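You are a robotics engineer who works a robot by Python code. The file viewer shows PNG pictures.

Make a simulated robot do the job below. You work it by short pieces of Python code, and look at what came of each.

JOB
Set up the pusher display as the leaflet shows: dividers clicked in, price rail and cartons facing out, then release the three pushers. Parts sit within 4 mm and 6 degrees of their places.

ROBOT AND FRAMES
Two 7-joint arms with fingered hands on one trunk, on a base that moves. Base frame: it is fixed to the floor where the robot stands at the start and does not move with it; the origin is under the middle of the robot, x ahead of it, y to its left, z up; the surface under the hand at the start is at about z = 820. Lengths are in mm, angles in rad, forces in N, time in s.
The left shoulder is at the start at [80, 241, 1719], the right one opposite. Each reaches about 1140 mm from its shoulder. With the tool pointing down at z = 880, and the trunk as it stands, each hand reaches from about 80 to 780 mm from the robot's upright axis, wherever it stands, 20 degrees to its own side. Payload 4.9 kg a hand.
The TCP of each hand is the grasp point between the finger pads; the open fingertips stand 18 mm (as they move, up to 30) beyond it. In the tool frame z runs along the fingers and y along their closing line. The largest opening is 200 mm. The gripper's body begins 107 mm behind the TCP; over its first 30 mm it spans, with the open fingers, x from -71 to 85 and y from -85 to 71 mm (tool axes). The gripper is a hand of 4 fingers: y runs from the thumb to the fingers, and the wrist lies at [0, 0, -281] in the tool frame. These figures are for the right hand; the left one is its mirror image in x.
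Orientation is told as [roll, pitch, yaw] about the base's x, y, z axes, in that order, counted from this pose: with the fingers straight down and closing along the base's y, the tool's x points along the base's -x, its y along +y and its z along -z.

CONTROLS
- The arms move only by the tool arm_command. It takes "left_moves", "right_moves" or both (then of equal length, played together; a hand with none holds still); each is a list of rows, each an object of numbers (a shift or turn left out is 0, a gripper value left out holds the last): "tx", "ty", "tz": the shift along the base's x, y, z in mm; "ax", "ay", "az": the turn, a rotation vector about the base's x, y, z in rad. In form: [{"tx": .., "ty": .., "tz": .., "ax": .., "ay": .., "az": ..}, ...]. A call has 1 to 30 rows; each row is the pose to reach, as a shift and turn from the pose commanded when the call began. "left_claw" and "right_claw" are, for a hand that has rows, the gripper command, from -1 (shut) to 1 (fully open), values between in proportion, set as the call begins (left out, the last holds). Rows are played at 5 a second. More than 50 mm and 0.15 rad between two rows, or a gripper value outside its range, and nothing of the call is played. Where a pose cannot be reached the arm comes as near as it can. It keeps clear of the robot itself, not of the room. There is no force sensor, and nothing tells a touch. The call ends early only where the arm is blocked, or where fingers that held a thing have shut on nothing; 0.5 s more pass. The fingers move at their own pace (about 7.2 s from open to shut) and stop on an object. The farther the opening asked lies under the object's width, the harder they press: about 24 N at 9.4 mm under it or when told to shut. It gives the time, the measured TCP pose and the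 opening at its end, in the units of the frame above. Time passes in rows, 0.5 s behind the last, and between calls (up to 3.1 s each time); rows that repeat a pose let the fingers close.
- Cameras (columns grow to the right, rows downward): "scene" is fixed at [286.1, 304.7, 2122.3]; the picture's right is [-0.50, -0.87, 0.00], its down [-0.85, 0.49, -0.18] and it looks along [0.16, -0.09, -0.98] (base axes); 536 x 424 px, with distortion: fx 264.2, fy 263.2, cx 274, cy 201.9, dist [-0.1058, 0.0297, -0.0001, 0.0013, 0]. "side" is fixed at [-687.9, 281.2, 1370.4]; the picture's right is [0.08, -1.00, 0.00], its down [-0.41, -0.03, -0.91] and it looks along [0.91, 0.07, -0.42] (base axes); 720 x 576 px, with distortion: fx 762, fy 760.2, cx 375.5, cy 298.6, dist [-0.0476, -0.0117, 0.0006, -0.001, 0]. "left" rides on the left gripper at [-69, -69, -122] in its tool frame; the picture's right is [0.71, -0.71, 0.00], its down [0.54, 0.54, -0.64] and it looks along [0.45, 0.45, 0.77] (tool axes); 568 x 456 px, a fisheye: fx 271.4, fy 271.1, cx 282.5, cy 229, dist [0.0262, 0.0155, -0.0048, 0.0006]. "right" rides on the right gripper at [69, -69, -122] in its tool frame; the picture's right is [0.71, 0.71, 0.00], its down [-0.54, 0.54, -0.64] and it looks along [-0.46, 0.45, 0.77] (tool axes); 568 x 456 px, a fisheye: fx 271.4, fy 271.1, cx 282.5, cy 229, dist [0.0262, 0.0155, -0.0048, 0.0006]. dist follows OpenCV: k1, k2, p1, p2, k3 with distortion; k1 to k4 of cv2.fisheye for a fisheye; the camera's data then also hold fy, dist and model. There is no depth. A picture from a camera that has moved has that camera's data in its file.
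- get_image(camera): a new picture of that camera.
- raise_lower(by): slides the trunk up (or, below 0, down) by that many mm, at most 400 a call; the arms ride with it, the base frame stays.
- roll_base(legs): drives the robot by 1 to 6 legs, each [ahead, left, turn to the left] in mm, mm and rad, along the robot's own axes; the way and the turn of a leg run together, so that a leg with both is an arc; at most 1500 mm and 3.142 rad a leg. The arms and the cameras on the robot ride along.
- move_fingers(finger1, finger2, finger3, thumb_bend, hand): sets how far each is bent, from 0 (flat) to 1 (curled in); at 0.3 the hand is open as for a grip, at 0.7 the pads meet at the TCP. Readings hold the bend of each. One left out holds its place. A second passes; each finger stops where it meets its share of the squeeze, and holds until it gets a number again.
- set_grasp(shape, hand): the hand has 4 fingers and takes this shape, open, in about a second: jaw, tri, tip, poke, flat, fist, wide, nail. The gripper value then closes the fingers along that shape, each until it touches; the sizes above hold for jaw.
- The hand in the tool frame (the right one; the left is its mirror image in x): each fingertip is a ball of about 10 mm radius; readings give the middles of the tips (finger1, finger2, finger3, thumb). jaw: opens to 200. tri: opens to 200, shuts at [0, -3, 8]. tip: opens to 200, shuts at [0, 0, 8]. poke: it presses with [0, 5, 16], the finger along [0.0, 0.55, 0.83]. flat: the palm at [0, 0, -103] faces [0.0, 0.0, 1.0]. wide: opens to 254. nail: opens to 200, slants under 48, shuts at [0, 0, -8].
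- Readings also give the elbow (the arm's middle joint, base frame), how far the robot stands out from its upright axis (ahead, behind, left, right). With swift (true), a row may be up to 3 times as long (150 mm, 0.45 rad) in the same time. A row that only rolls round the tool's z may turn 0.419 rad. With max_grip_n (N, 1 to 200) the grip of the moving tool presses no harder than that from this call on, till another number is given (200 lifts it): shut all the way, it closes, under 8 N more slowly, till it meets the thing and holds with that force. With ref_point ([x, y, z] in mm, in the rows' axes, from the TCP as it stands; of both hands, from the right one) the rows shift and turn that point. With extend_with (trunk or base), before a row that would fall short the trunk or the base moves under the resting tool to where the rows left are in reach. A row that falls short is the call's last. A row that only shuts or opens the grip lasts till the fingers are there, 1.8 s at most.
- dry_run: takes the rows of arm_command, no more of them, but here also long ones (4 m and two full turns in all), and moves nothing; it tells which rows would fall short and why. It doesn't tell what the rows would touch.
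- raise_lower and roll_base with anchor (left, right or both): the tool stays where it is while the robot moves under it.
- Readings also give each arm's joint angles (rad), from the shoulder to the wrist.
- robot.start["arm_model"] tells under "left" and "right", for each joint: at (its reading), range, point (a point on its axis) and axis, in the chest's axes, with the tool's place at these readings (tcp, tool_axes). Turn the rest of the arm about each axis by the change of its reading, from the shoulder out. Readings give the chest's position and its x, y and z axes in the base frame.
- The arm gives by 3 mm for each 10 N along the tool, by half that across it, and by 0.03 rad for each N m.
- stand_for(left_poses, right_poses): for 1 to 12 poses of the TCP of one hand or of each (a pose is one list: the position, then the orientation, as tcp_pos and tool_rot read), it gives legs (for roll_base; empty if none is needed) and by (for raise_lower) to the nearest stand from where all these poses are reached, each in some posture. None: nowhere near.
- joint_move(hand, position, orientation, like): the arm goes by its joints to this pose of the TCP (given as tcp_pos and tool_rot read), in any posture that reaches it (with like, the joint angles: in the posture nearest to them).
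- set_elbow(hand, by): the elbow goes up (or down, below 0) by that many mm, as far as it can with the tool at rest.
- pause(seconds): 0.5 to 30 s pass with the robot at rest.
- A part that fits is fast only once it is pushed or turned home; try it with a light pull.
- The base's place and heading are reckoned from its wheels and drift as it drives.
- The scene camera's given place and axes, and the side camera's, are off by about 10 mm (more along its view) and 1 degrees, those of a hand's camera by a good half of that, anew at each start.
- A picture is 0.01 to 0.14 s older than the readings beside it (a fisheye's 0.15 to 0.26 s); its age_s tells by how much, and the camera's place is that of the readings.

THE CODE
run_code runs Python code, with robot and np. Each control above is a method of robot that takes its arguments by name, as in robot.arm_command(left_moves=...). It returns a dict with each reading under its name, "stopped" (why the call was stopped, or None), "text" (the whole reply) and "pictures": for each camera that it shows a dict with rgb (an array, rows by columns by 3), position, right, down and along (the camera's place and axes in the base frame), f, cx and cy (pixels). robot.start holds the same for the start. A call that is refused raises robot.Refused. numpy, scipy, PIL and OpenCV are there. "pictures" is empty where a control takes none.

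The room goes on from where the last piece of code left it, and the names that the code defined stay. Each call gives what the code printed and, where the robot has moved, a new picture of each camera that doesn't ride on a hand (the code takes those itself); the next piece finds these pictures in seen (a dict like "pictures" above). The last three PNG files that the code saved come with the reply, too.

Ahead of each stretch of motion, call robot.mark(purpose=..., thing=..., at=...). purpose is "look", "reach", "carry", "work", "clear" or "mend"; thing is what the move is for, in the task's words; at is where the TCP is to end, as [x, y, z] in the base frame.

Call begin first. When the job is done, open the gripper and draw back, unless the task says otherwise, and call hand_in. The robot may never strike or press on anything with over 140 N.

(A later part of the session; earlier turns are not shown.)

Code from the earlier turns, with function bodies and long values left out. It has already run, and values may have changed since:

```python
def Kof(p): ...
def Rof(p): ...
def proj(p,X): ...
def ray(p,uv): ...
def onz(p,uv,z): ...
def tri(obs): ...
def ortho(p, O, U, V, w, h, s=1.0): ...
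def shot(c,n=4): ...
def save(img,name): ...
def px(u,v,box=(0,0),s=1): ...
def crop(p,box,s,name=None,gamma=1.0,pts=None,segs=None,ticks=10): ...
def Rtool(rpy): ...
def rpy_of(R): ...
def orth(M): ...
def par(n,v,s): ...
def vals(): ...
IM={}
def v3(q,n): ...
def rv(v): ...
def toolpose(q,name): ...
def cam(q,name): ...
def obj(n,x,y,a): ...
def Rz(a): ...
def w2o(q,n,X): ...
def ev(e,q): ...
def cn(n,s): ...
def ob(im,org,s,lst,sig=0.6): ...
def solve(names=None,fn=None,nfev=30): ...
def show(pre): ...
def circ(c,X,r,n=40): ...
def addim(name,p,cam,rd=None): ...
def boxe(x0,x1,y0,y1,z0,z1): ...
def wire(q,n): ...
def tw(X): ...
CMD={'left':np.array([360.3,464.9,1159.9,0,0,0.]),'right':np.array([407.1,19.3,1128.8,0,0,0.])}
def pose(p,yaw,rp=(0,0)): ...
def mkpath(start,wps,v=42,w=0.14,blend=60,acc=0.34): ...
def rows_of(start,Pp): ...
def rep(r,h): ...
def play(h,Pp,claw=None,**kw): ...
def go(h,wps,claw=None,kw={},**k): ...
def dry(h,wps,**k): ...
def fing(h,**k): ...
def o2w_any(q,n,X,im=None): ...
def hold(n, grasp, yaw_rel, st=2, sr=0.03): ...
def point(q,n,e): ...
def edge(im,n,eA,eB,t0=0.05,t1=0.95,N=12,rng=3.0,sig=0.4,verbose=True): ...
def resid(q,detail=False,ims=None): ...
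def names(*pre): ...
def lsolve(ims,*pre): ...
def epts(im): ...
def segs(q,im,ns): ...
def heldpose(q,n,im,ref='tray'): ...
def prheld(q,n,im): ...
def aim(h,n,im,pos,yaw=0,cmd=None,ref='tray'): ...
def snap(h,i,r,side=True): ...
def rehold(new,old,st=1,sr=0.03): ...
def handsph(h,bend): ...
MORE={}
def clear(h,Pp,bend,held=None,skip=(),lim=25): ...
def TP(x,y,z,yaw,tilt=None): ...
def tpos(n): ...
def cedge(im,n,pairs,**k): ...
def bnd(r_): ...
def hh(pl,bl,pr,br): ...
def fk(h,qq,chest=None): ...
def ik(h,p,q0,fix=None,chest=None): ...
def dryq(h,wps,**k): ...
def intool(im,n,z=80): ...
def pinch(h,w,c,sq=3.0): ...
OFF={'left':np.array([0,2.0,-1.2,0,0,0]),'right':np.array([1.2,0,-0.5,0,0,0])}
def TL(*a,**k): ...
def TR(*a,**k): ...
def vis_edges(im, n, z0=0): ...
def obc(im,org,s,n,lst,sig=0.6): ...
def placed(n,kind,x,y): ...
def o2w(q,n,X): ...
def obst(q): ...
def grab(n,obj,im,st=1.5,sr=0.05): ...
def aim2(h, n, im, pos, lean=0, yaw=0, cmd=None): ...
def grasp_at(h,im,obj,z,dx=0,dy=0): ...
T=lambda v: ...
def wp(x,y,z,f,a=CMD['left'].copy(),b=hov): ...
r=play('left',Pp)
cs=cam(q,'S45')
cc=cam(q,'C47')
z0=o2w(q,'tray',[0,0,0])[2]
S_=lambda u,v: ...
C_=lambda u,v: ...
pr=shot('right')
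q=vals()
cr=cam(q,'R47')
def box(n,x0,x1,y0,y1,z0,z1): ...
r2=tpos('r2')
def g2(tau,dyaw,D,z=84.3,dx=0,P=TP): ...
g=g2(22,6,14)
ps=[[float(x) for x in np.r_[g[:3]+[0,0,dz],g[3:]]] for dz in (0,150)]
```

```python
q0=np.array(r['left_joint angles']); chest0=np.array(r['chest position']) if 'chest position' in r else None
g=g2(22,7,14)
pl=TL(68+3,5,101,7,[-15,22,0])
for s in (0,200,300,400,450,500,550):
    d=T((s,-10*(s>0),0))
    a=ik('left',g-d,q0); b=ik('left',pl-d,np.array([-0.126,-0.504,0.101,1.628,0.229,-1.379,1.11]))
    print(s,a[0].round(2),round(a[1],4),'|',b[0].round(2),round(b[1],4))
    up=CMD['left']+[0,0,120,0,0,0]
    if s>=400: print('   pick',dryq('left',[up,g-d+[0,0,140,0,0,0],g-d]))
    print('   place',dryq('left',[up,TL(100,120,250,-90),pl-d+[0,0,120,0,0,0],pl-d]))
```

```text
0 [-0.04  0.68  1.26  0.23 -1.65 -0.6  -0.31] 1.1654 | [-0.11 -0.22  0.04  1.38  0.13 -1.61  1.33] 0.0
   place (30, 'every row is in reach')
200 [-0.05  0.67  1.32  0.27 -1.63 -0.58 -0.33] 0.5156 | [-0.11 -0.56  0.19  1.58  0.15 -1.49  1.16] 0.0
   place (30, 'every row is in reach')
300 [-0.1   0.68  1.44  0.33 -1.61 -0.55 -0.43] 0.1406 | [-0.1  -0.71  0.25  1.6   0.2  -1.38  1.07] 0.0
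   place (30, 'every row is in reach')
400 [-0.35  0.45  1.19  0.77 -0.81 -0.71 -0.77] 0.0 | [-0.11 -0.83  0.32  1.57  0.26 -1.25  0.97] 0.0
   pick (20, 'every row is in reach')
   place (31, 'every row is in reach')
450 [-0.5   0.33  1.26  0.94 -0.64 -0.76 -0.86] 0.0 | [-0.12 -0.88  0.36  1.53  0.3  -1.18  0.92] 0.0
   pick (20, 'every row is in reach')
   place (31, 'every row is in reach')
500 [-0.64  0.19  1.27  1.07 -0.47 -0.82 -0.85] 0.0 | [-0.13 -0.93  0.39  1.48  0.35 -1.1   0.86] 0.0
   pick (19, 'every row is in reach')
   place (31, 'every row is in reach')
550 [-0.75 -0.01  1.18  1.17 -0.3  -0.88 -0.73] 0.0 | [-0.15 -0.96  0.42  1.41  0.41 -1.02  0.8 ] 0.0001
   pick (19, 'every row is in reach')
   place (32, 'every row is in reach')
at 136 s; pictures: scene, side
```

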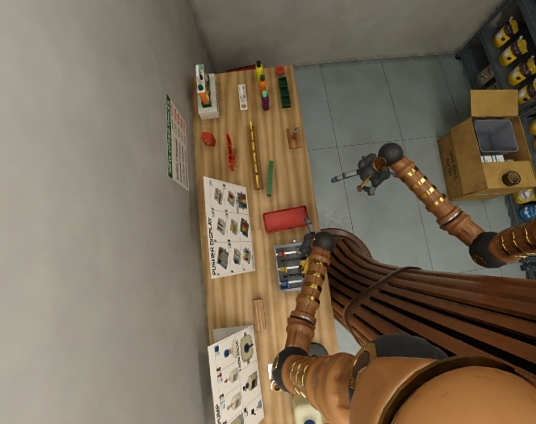

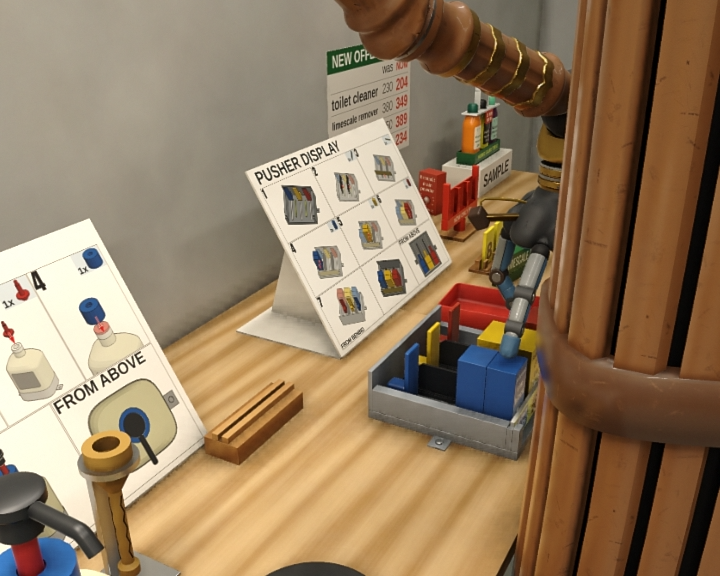

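```python
def f2at(x,y,z,lean=28,ty=6,yaw=0,r2_=35,P=TP):
    p=P(x,y,z,yaw,[-lean,ty,0]); p[:3]-=Rtool(p[3:])@[0,r2_,8]; return p
print([round(q[f'p{c}x'],1) for c in 'byr'])
for s in (420,450):
    d=T((s,-10,0))
    for c in 'ryb':
        p_=f2at(q[f'p{c}x'],75,83); b=ik('left',p_-d,np.array([-0.12,-0.88,0.36,1.53,0.3,-1.18,0.92]))
        print(s,c,b[0].round(2),round(b[1],4),dryq('left',[up,TL(100,120,250,-90),pl-d+[0,0,120,0,0,0],p_-d+[0,0,30,0,0,0],p_-d]),clear('left',p_,[.02,bnd(35),.5,bnd(45)]))
pl=TL(68+3,8,101,7,[-15,22,0]); print(clear('left',pl,[.02,bnd(12),.5,bnd(40)]))
```

```text
[np.float64(-70.6), np.float64(-3.6), np.float64(67.8)]
420 r [-0.32 -0.87  0.57  1.38  0.85 -1.2   0.45] 0.0 (31, 'every row is in reach') [(4.0, 'pushr', 'f22', np.float64(0.0)), (5.6, 'pushy', 'f32', np.float64(0.0)), (11.4, 'back', 'f22', np.float64(0.0))]
420 y [-0.35 -0.92  0.59  1.28  0.94 -1.12  0.33] 0.0 (32, 'every row is in reach') [(4.0, 'pushy', 'f22', np.float64(0.0)), (5.6, 'pushb', 'f32', np.float64(0.0)), (11.4, 'back', 'f22', np.float64(0.0)), (13.0, 'Y2', 'th2', np.float64(0.0))]
420 b [-0.38 -0.95  0.61  1.15  1.04 -1.06  0.18] 0.0 (33, 'every row is in reach') [(1.0, 'pushr', 'f12', np.float64(0.0)), (4.0, 'pushb', 'f22', np.float64(0.0)), (11.4, 'back', 'f22', np.float64(0.0)), (12.7, 'B2', 'th2', np.float64(0.0))]
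450 r [-0.33 -0.89  0.57  1.34  0.89 -1.17  0.4 ] 0.0 (31, 'every row is in reach') [(4.0, 'pushr', 'f22', np.float64(0.0)), (5.6, 'pushy', 'f32', np.float64(0.0)), (11.4, 'back', 'f22', np.float64(0.0))]
450 y [-0.36 -0.94  0.6   1.22  0.99 -1.1   0.26] 0.0 (32, 'every row is in reach') [(4.0, 'pushy', 'f22', np.float64(0.0)), (5.6, 'pushb', 'f32', np.float64(0.0)), (11.4, 'back', 'f22', np.float64(0.0)), (13.0, 'Y2', 'th2', np.float64(0.0))]
450 b [-0.4  -0.96  0.62  1.07  1.09 -1.03  0.1 ] 0.0 (33, 'every row is in reach') [(1.0, 'pushr', 'f12', np.float64(0.0)), (4.0, 'pushb', 'f22', np.float64(0.0)), (11.4, 'back', 'f22', np.float64(0.0)), (12.7, 'B2', 'th2', np.float64(0.0))]
[(4.2, 'R1', 'th2', np.float64(0.0)), (10.2, 'Y2', 'f32', np.float64(0.0)), (10.8, 'bin', 'f12', np.float64(0.0)), (11.9, 'pushr', 'f21', np.float64(0.0))]
at 136 s; pictures: scene, side
```

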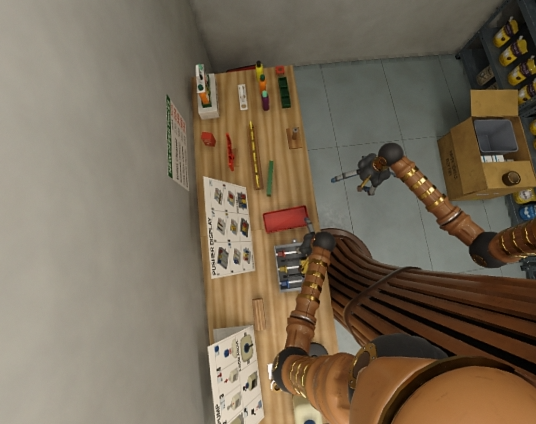

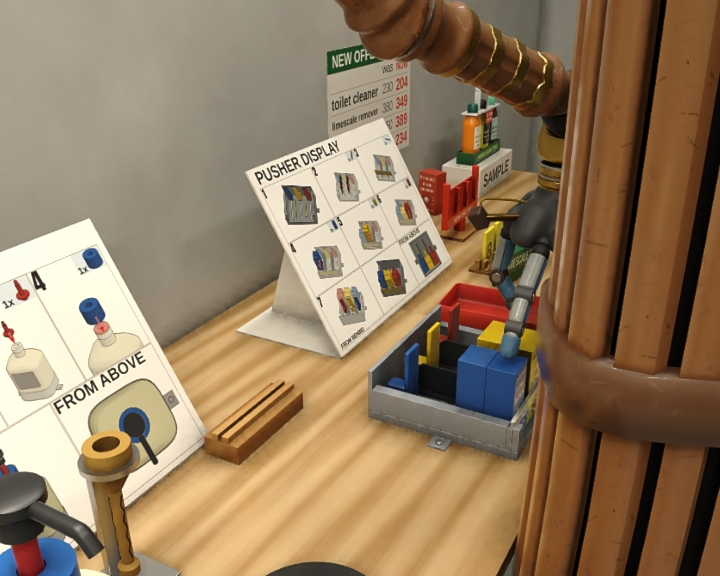

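```python
bb=[0.02,bnd(33),0.5,bnd(54)]
g=g2(22,7,14,P=TL)
c0=CMD['left'].copy()
e=np.r_[TL(235,90,240,0)[:3],g[3:]]
wps=[c0+[0,0,45,0,0,0],e]
Pp=mkpath(c0,wps,blend=25)
for b_ in (bb,[0.02,bnd(33),0.02,bnd(36)],[0.02,bnd(33),0.3,bnd(45)]): print(len(Pp),clear('left',Pp,b_),clear('left',c0-OFF['left'],b_))
print(dryq('left',wps,blend=25)); print(clear('left',[e+T((s,-s/43,0)) for s in range(0,431,43)],bb,lim=60))
robot.mark(purpose='clear',thing='red carton',at=[float(x) for x in wps[0][:3]])
r=fing('left',finger2=bnd(33),thumb_bend=bnd(53),finger3=0.5)
p=snap('left',48,r); q=vals()
crop(p,(100,0,500,400),2.5,'a.png',gamma=0.8,segs=segs(q,'L48',['R1','Y1','Y2']),ticks=20)
```

```text
15 [(3.1, 'R1', 'f22', np.float64(0.0)), (22.5, 'B1', 'f12', np.float64(0.0))] [(3.5, 'R1', 'f22', np.float64(0.0)), (8.2, 'B1', 'f12', np.float64(0.0)), (15.6, 'B2', 'f12', np.float64(0.0))]
15 [(3.1, 'R1', 'f22', np.float64(0.0)), (22.5, 'B1', 'f12', np.float64(0.0))] [(3.5, 'R1', 'f22', np.float64(0.0)), (8.2, 'B1', 'f12', np.float64(0.0)), (15.6, 'B2', 'f12', np.float64(0.0))]
15 [(3.1, 'R1', 'f22', np.float64(0.0)), (22.5, 'B1', 'f12', np.float64(0.0))] [(3.5, 'R1', 'f22', np.float64(0.0)), (8.2, 'B1', 'f12', np.float64(0.0)), (15.6, 'B2', 'f12', np.float64(0.0))]
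(15, 'every row is in reach')
[(58.6, 'stand', 'f12', np.float64(9.5))]
t=137.4 left stop=None tcp=[230.4, 134.9, 922.9] err=[ 0.3 -3.   0.6] [-0.     0.005  0.002] w=136.1 bend=[0.04, 0.6, 0.35, 0.52]
   tips=[[-140.0, 0.2, -10.8], [-0.3, 35.2, 8.5], [97.2, -0.2, 8.6], [0.1, -55.5, 8.6]]
   q=[-1.112, -0.485, 0.201, 1.641, 0.099, -1.241, -1.072] elbow=[12.2, 399.8, 1403.5] chest=[1.7, 1.2, 1818.5]
L48 pose from picture [229.244 137.296 924.411] [-0.037 -0.065  2.748] reading [230.4 134.9 922.9] [-0.037 -0.069  2.749]
at 137 s; pictures: scene, side, a.png
```

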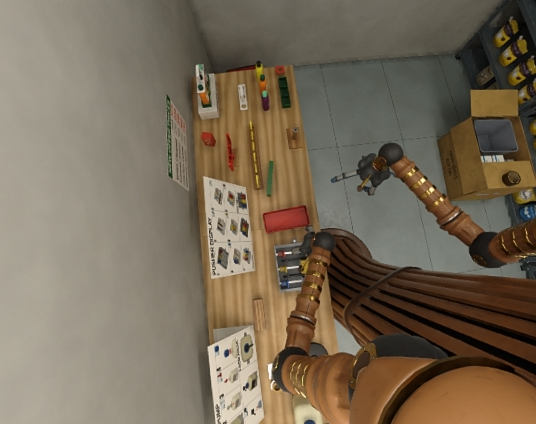

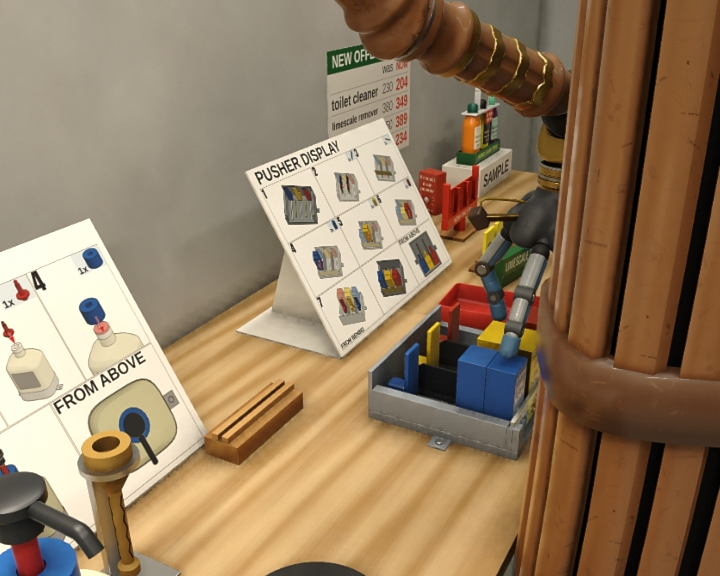

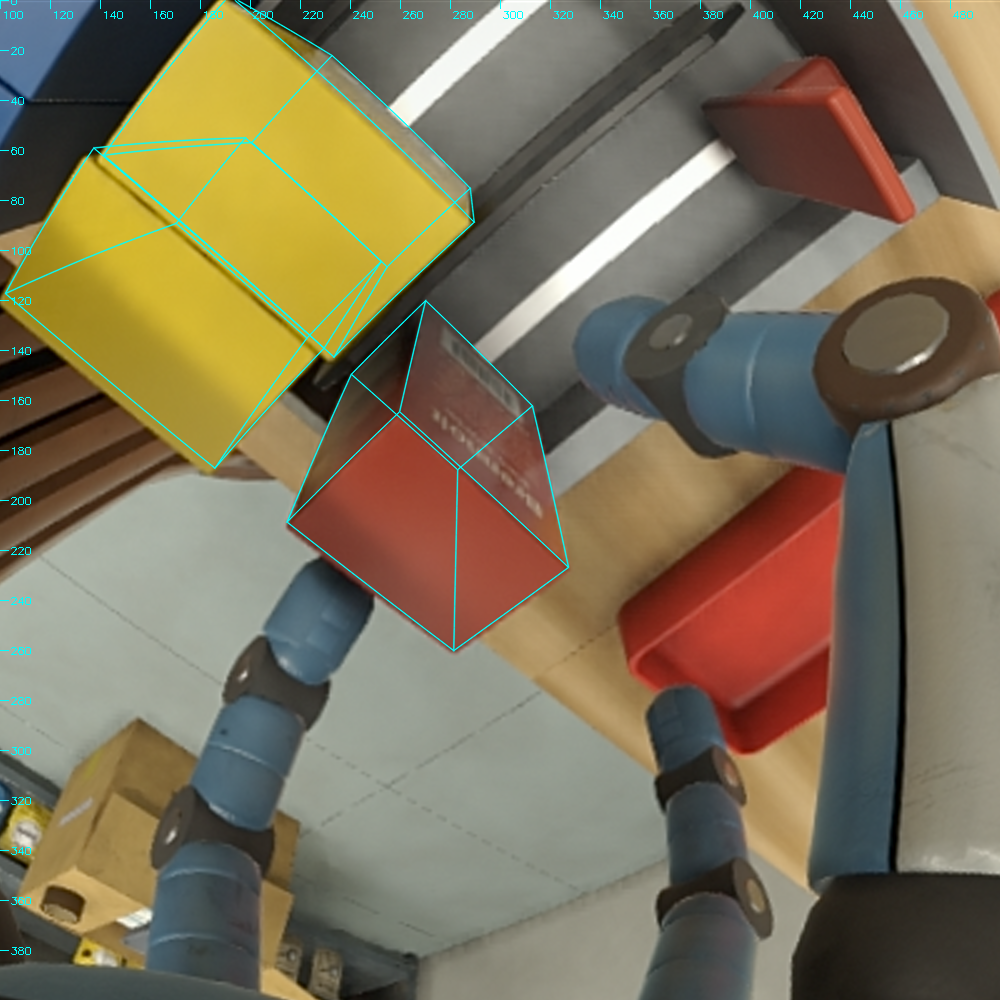

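```python
robot.mark(purpose='reach',thing='second red carton',at=[float(x) for x in g[:3]])
r=play('left',Pp)
p=snap('left',49,r); addim('C49',shot('scene'),'scene'); r49=r
print([k for k in r if k not in ('text','pictures')])
d=T((430,-10,0))
r=robot.roll_base(legs=[[float(d[0]),float(d[1]),0.0]])
print(r['text'])
```

```text
t=140.7 left stop=None tcp=[447.3, 211.3, 1060.7] err=[ 1.  -2.   1.4] [-0.004  0.001  0.003] w=136.0 bend=[0.04, 0.6, 0.5, 0.52]
   tips=[[-140.0, 0.2, -10.8], [-0.3, 35.2, 8.5], [60.3, -0.1, 8.2], [0.1, -55.5, 8.6]]
   q=[-0.653, -0.258, 0.211, 1.792, -0.326, -1.532, -0.003] elbow=[22.7, 293.9, 1378.1] chest=[3.2, -0.4, 1819.4]
L49 pose from picture [ 446.191  212.041 1060.858] [ 0.002  0.38  -2.032] reading [ 447.3  211.3 1060.7] [ 0.001  0.38  -2.034]
['stopped', 'clock', 'left_tcp_pos', 'left_tool_rot', 'left_gripper_width', 'left_shape', 'left_bend', 'left_fingertips', 'left_joint angles', 'left_elbow', 'right_tcp_pos', 'right_tool_rot', 'right_gripper_width', 'right_shape', 'right_bend', 'right_fingertips', 'right_joint angles', 'right_elbow', "left joints allow a turn about the tool's z of", 'trunk travel left (down, up)', 'robot x, y, heading', 'stands out', 'chest position', 'chest axes']
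clock: 144.1
left_tcp_pos: [838.8, 30.9, 1060.5]
left_tool_rot: [-0.002, 0.382, -2.04]
left_gripper_width: 136.0
left_shape: fingers
left_bend: [0.04, 0.6, 0.5, 0.52]
left_fingertips: [[-140.0, 0.2, -10.8], [-0.3, 35.2, 8.5], [60.3, -0.1, 8.2], [0.1, -55.5, 8.6]]
left_joint angles: [-0.653, -0.257, 0.211, 1.791, -0.328, -1.534, -0.005]
left_elbow: [416.4, 112.3, 1377.1]
right_tcp_pos: [771.3, -397.6, 1030.4]
right_tool_rot: [-0.003, -0.007, -2.012]
right_gripper_width: 131.9
right_shape: fingers
right_bend: [0.04, 0.57, 0.03, 0.58]
right_fingertips: [[139.6, 0.5, -10.5], [0.7, 41.3, 8.0], [-139.9, -0.8, -10.0], [0.3, -42.1, 9.0]]
right_joint angles: [-0.202, -0.337, 0.079, 1.836, 0.021, -1.503, 0.565]
right_elbow: [361.5, -443.0, 1383.3]
trunk travel left (down, up): [-837.0, 3.0]
robot x, y, heading: [387.0, -175.5, 0.001]
stands out: [522.0, 300.0, 366.0, 360.0]
chest position: [394.5, -178.1, 1819.1]
chest axes: [[1.0, -0.0025, -0.0023], [0.0025, 1.0, 0.0005], [0.0023, -0.0005, 1.0]]
at 144 s; pictures: scene, side
```

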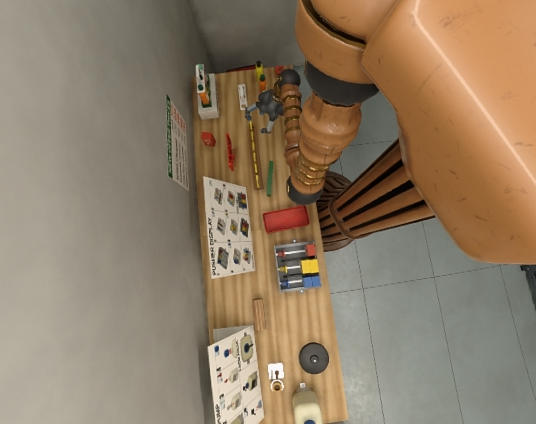

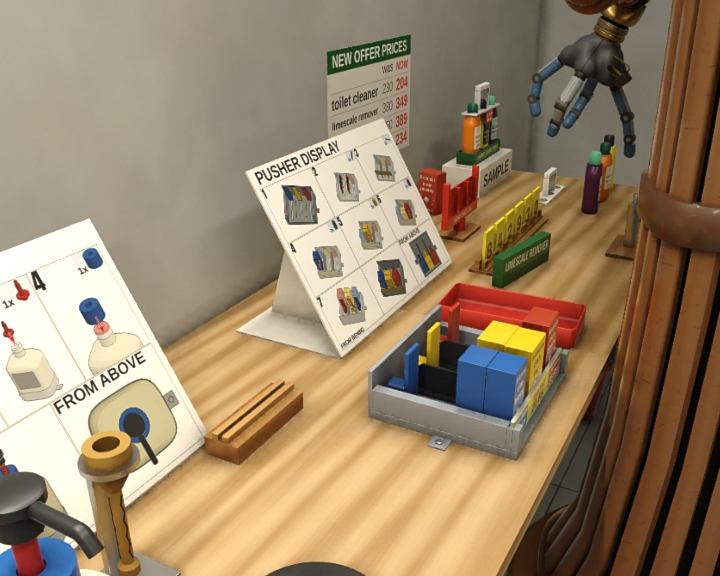

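```python
for h in CMD: CMD[h]=CMD[h]+[391,-179.5,0,0,0,0]
par('bs_x',0,8); par('bs_y',0,8); par('bs_a',0,0.01)
BC=np.array([390.,-177,0])
def toolpose(q,name):
    d=IM[name]; t,Rt=d['t']+v3(q,name+'_t'), rv(v3(q,name+'_r'))@d['Rt']
    if int(''.join(ch for ch in name if ch.isdigit()))>=50:
        R_=Rz(q['bs_a']); t=BC+R_@(t-BC)+[q['bs_x'],q['bs_y'],0]; Rt=R_@Rt
    return t,Rt
p=snap('left',50,r); addim('C50',shot('scene'),'scene'); q=vals()
addim('R50',shot('right'),'right',r)
crop(p,(0,0,568,456),2,'a.png',gamma=0.8,segs=segs(q,'L50',['r2','tray']),ticks=20)
t,Rt=toolpose(q,'L50'); tips=np.array(r['left_fingertips'])@Rt.T+t
crop(IM['S50']['p'],(510,20,660,170),6,'b.png',gamma=0.8,pts=proj(cam(q,'S50'),tips))
crop(IM['C50']['p'],(230,70,310,150),10,'c.png',gamma=0.8,pts=proj(cam(q,'C50'),tips))
```

```text
L50 pose from picture [ 838.26    31.982 1059.274] [-0.003  0.383 -2.04 ] reading [ 838.8   30.9 1060.5] [-0.002  0.382 -2.04 ]
R50 pose from picture [ 770.951 -395.893 1028.098] [-0.003 -0.006 -2.013] reading [ 771.3 -397.6 1030.4] [-0.003 -0.007 -2.012]
at 144 s; pictures: a.png, b.png, c.png
```

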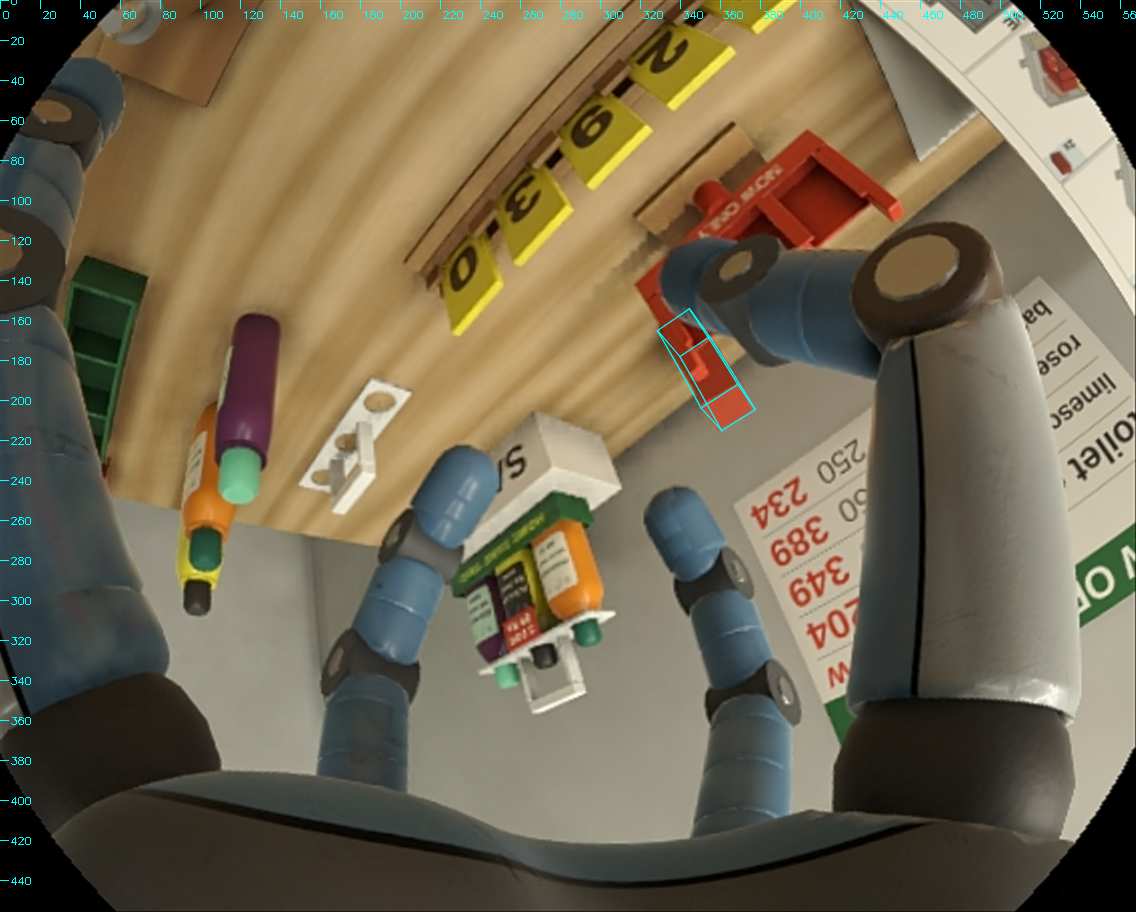

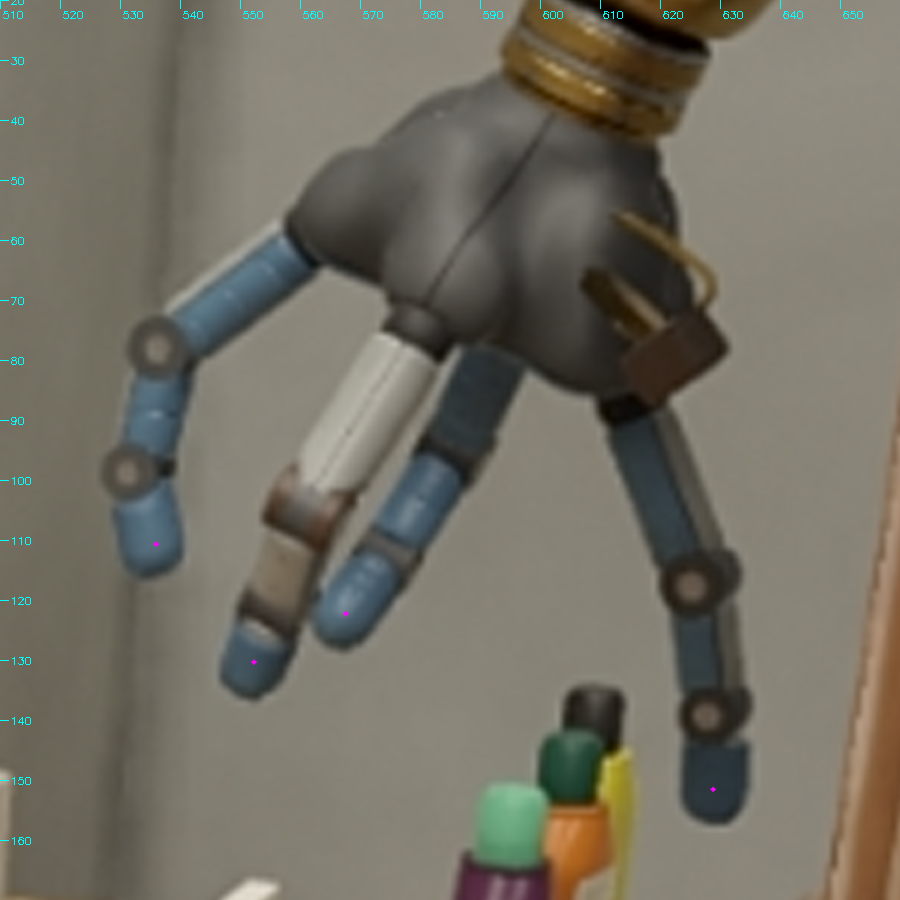

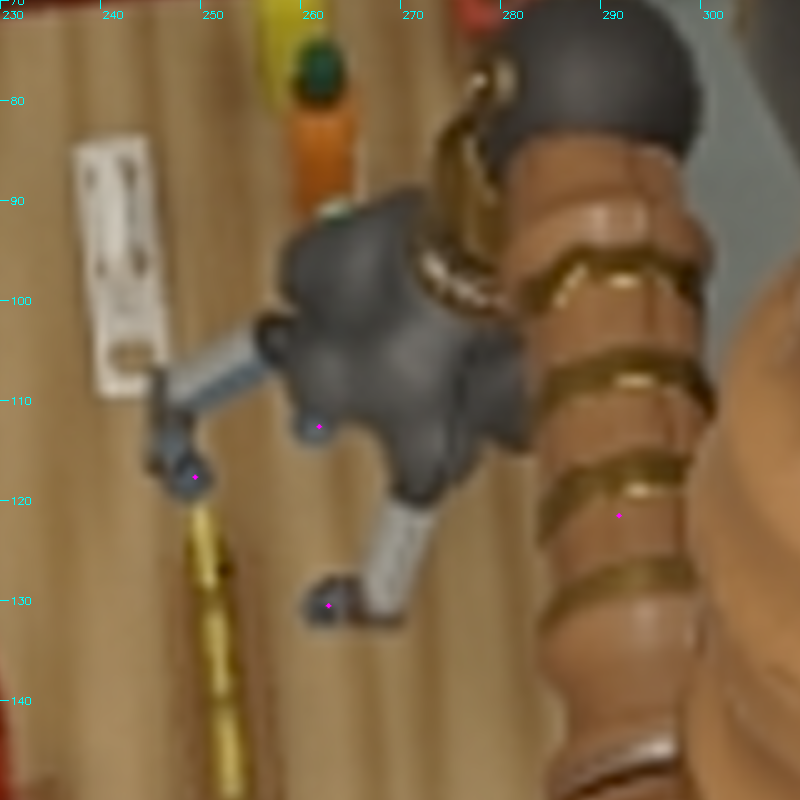

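```python
c=cam(q,'L50'); print('wall',[tw(onz(c,np.array(uv)/2,z0)) for uv in [(625,448),(685,402),(900,222),(990,148)]])
X,e_=tri([(c,np.array([700,372])/2),S_(375,477)]); print('post',tw(X),e_)
bb=[0.02,bnd(35.2),0.5,bnd(55.5)]
g=g2(22,7,14,P=TL); hov=g+T((2,-4,55))
wps=[hov+T((0,-25,50)),hov]
Pp=mkpath(CMD['left'],wps,blend=40); c_=clear('left',Pp,bb); dr=dryq('left',wps+[g]); print(len(Pp),c_,dr)
assert c_[0][0]>10 and 'every' in dr[1]
r=play('left',Pp)
p=snap('left',51,r); q=vals()
crop(p,(0,0,568,456),2,'a.png',gamma=0.8,segs=segs(q,'L51',['r2']),ticks=20)
crop(p,(170,20,330,200),6,'b.png',gamma=0.8)
t,Rt=toolpose(q,'L51'); tips=np.array(r['left_fingertips'])@Rt.T+t
crop(IM['S51']['p'],(390,70,540,240),6,'c.png',gamma=0.8,pts=proj(cam(q,'S51'),tips))
```

```text
wall [array([850.9, 454.7,   0. ]), array([761.6, 458.2,   0. ]), array([466.5, 454.1,   0. ]), array([339. , 456.9,   0. ])]
post [674.1 260.2 126.3] [array([0.3, 0.3]), array([0.1, 0.2])]
11 [(21.9, 'sign', 'f11', np.float64(10.0)), (22.9, 'wall2', 'f31', np.float64(10.0))] (12, 'every row is in reach')
t=146.6 left stop=None tcp=[992.8, 272.9, 966.6] err=[-1.4 -1.3  0.6] [-0.003  0.003 -0.001] w=136.0 bend=[0.04, 0.6, 0.5, 0.52]
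   tips=[[-140.0, 0.2, -10.8], [-0.3, 35.2, 8.5], [60.3, -0.1, 8.2], [0.1, -55.5, 8.6]]
   q=[-0.281, 0.164, 0.651, 1.157, -0.41, -1.031, -0.677] elbow=[577.0, 56.8, 1384.7] chest=[394.4, -177.6, 1818.6]
L51 pose from picture [993.517 274.188 968.32 ] [-0.002  0.379 -2.04 ] reading [992.8 272.9 966.6] [-0.002  0.38  -2.039]
at 147 s; pictures: scene, side, a.png, b.png, c.png
```

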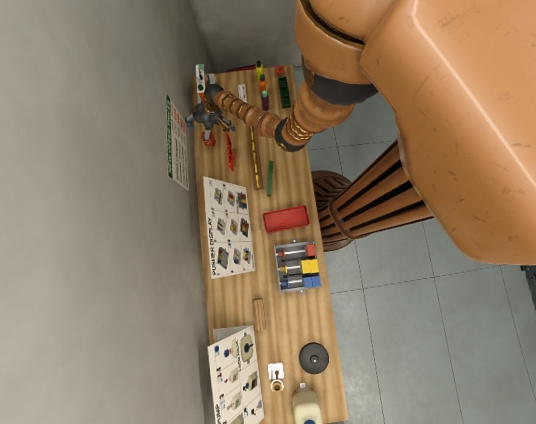

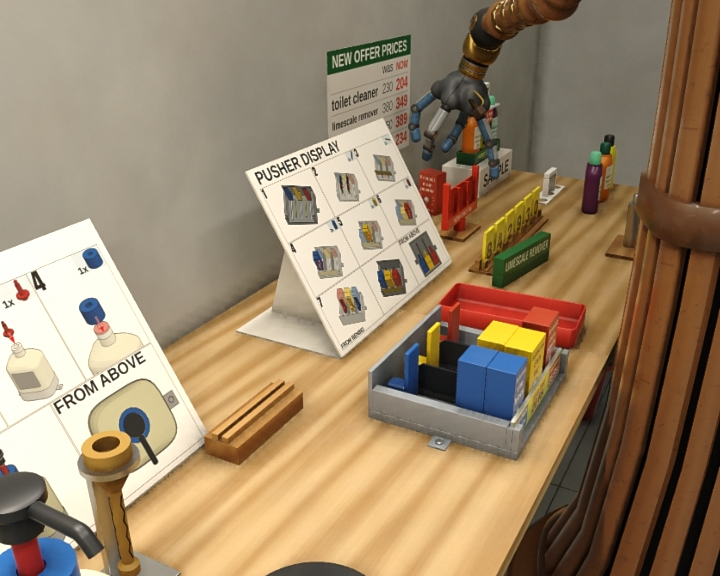

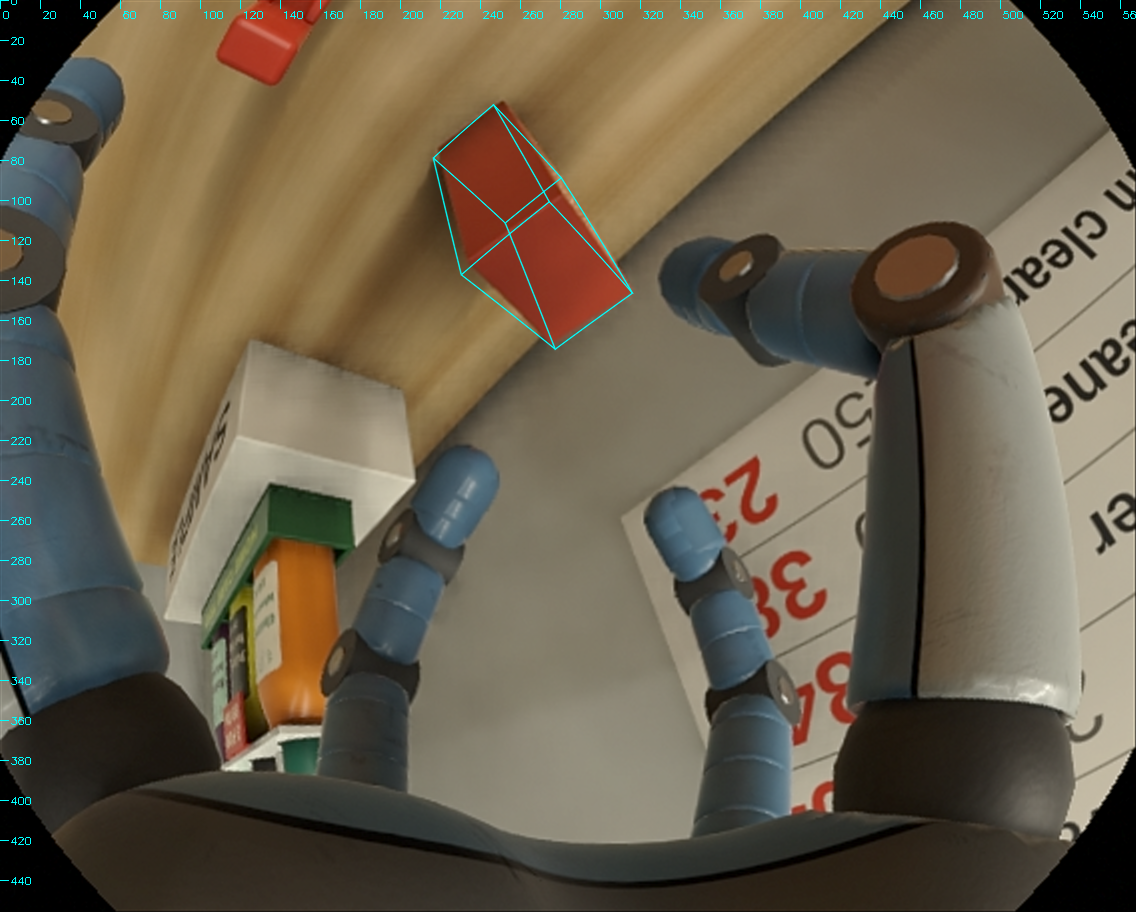

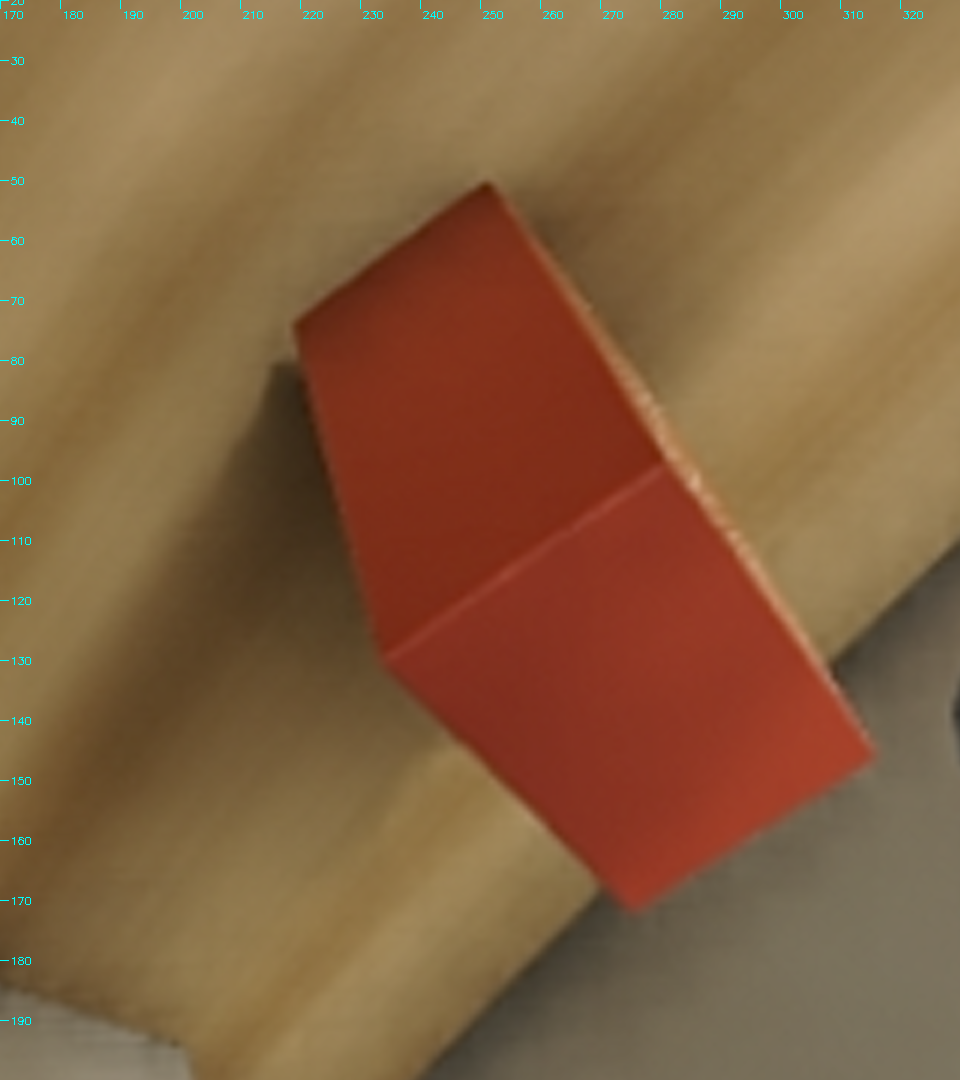

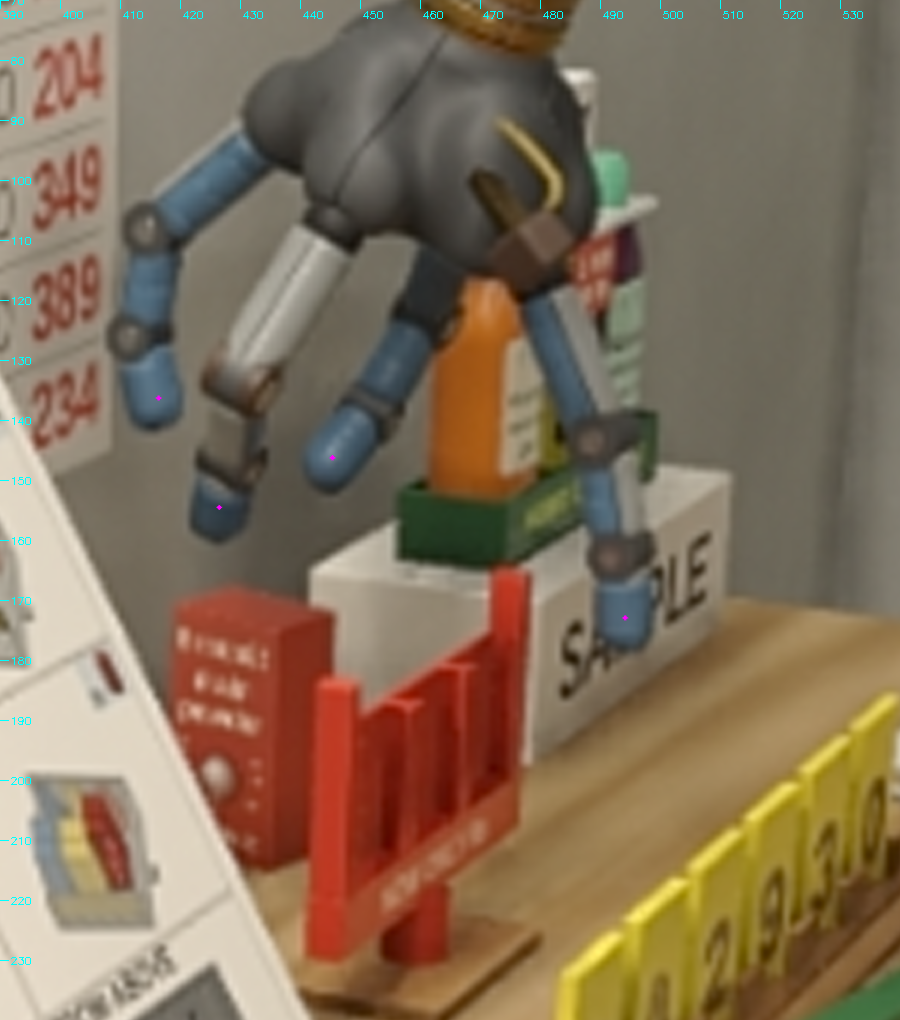

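```python
obc('L51',(170,20),6,'r2',[('+-0',489,179),('++0',292,324),('++h',381,662),('+-h',668,463),('--h',878,755),('-+h',635,917)])
obc('S51',(390,70),6,'r2',[('--h',172,606),('+-h',280,625),('++h',336,610),('-+h',232,586),('+-0',266,871)])
lsolve(['L51','S51'],'L51_','r2_','bs_'); q=vals(); r2=tpos('r2'); print(r2)
c=cam(q,'L51')
print('post corners',[tw(onz(c,np.array(uv)/2,z0+126.5)) for uv in [(215,56),(275,88),(296,57),(238,22)]])
print('wall',[tw(onz(c,np.array(uv)/2,z0)) for uv in [(430,445),(530,350),(620,262),(880,22)]])
box('wall2',430,1200,454,500,0,900)
t,Rt=toolpose(q,'L51'); dd=np.r_[t-CMD['left'][:3],0,0,0]; print(dd,w2o(q,'tray',t))
for tau,dyaw,D in [(22,7,14),(22,9,14),(22,11,14),(22,9,16),(24,10,15),(22,7,17)]:
    g=g2(tau,dyaw,D); print(tau,dyaw,D,clear('left',g,bb))
```

```text
L51 rms 0.3 []
S51 rms 0.32 []
r2_x=981.7±2.2; r2_y=287.7±0.6; r2_a=-128.64°±0.54; bs_x=1.7±3.8; bs_y=-0.4±4.2; bs_a=-0.02°±0.41; L51_t0=0.0±0.6; L51_r0=-0.01°±0.11; L51_t1=-0.0±0.6; L51_r1=0.02°±0.11; L51_t2=0.3±0.5; L51_r2=0.00°±0.11
[ 698.365  369.675 -105.448]
post corners [array([679. , 255.4, 126.5]), array([679.5, 268.2, 126.5]), array([672.6, 268.7, 126.5]), array([671.7, 256.3, 126.5])]
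wall [array([885.9, 453.7,   0. ]), array([782.8, 460.3,   0. ]), array([705.9, 461.3,   0. ]), array([510.3, 458.7,   0. ])]
[ 0.855 -1.229  1.776  0.     0.     0.   ] [716.378 361.41  148.918]
22 7 14 [(1.9, 'sign', 'f10', np.float64(0.0)), (13.6, 'r2', 'th2', np.float64(0.0)), (17.0, 'wall2', 'f31', np.float64(0.0))]
22 9 14 [(6.0, 'sign', 'f10', np.float64(0.0)), (13.4, 'r2', 'th2', np.float64(0.0)), (16.2, 'wall2', 'f31', np.float64(0.0))]
22 11 14 [(10.2, 'sign', 'f10', np.float64(0.0)), (13.2, 'r2', 'th2', np.float64(0.0)), (15.5, 'wall2', 'f31', np.float64(0.0))]
22 9 16 [(8.0, 'sign', 'f10', np.float64(0.0)), (11.5, 'r2', 'th2', np.float64(0.0)), (16.4, 'wall2', 'f31', np.float64(0.0))]
24 10 15 [(9.1, 'sign', 'f10', np.float64(0.0)), (12.3, 'r2', 'th2', np.float64(0.0)), (17.7, 'wall2', 'f31', np.float64(0.0))]
22 7 17 [(4.9, 'sign', 'f10', np.float64(0.0)), (10.7, 'r2', 'th2', np.float64(0.0)), (17.4, 'wall2', 'f31', np.float64(0.0))]
at 147 s; pictures: none, as the robot has not moved
```

```python
g=g2(22,10.3,15,z=84.0)-dd
wps=[g+T((0,0,22)),g]
Pp=mkpath(CMD['left'],wps,v=18,blend=8); c_=clear('left',Pp+dd,bb); dr=dryq('left',wps,v=18,blend=8); print(len(Pp),c_,dr)
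assert c_[0][0]>8 and 'every' in dr[1]
robot.mark(purpose='reach',thing='second red carton',at=[float(x) for x in g[:3]])
r=play('left',Pp)
p=snap('left',52,r); q=vals()
crop(p,(0,0,568,456),2,'a.png',gamma=0.8,segs=segs(q,'L52',['r2']),ticks=20)
crop(p,(180,60,360,250),5,'b.png',gamma=0.8)
t,Rt=toolpose(q,'L52'); tips=np.array(r['left_fingertips'])@Rt.T+t
crop(IM['S52']['p'],(390,70,540,240),6,'c.png',gamma=0.8,pts=proj(cam(q,'S52'),tips))
```

```text
6 [(9.7, 'sign', 'f10', np.float64(4.0)), (12.3, 'r2', 'th2', np.float64(3.25)), (15.8, 'wall2', 'f31', np.float64(3.0))] (6, 'every row is in reach')
t=148.3 left stop=None tcp=[993.2, 275.7, 909.4] err=[ 0.5 -3.4  0.9] [-0.001  0.004  0.005] w=136.0 bend=[0.04, 0.6, 0.5, 0.52]
   tips=[[-140.0, 0.2, -10.8], [-0.3, 35.2, 8.5], [60.3, -0.1, 8.2], [0.1, -55.5, 8.6]]
   q=[-0.187, 0.246, 0.658, 0.904, -0.497, -0.836, -0.681] elbow=[613.6, 62.1, 1391.5] chest=[394.5, -177.6, 1818.6]
L52 pose from picture [992.696 277.126 909.098] [-0.002  0.38  -2.063] reading [993.2 275.7 909.4] [-0.003  0.381 -2.062]
at 148 s; pictures: scene, side, a.png, b.png, c.png
```

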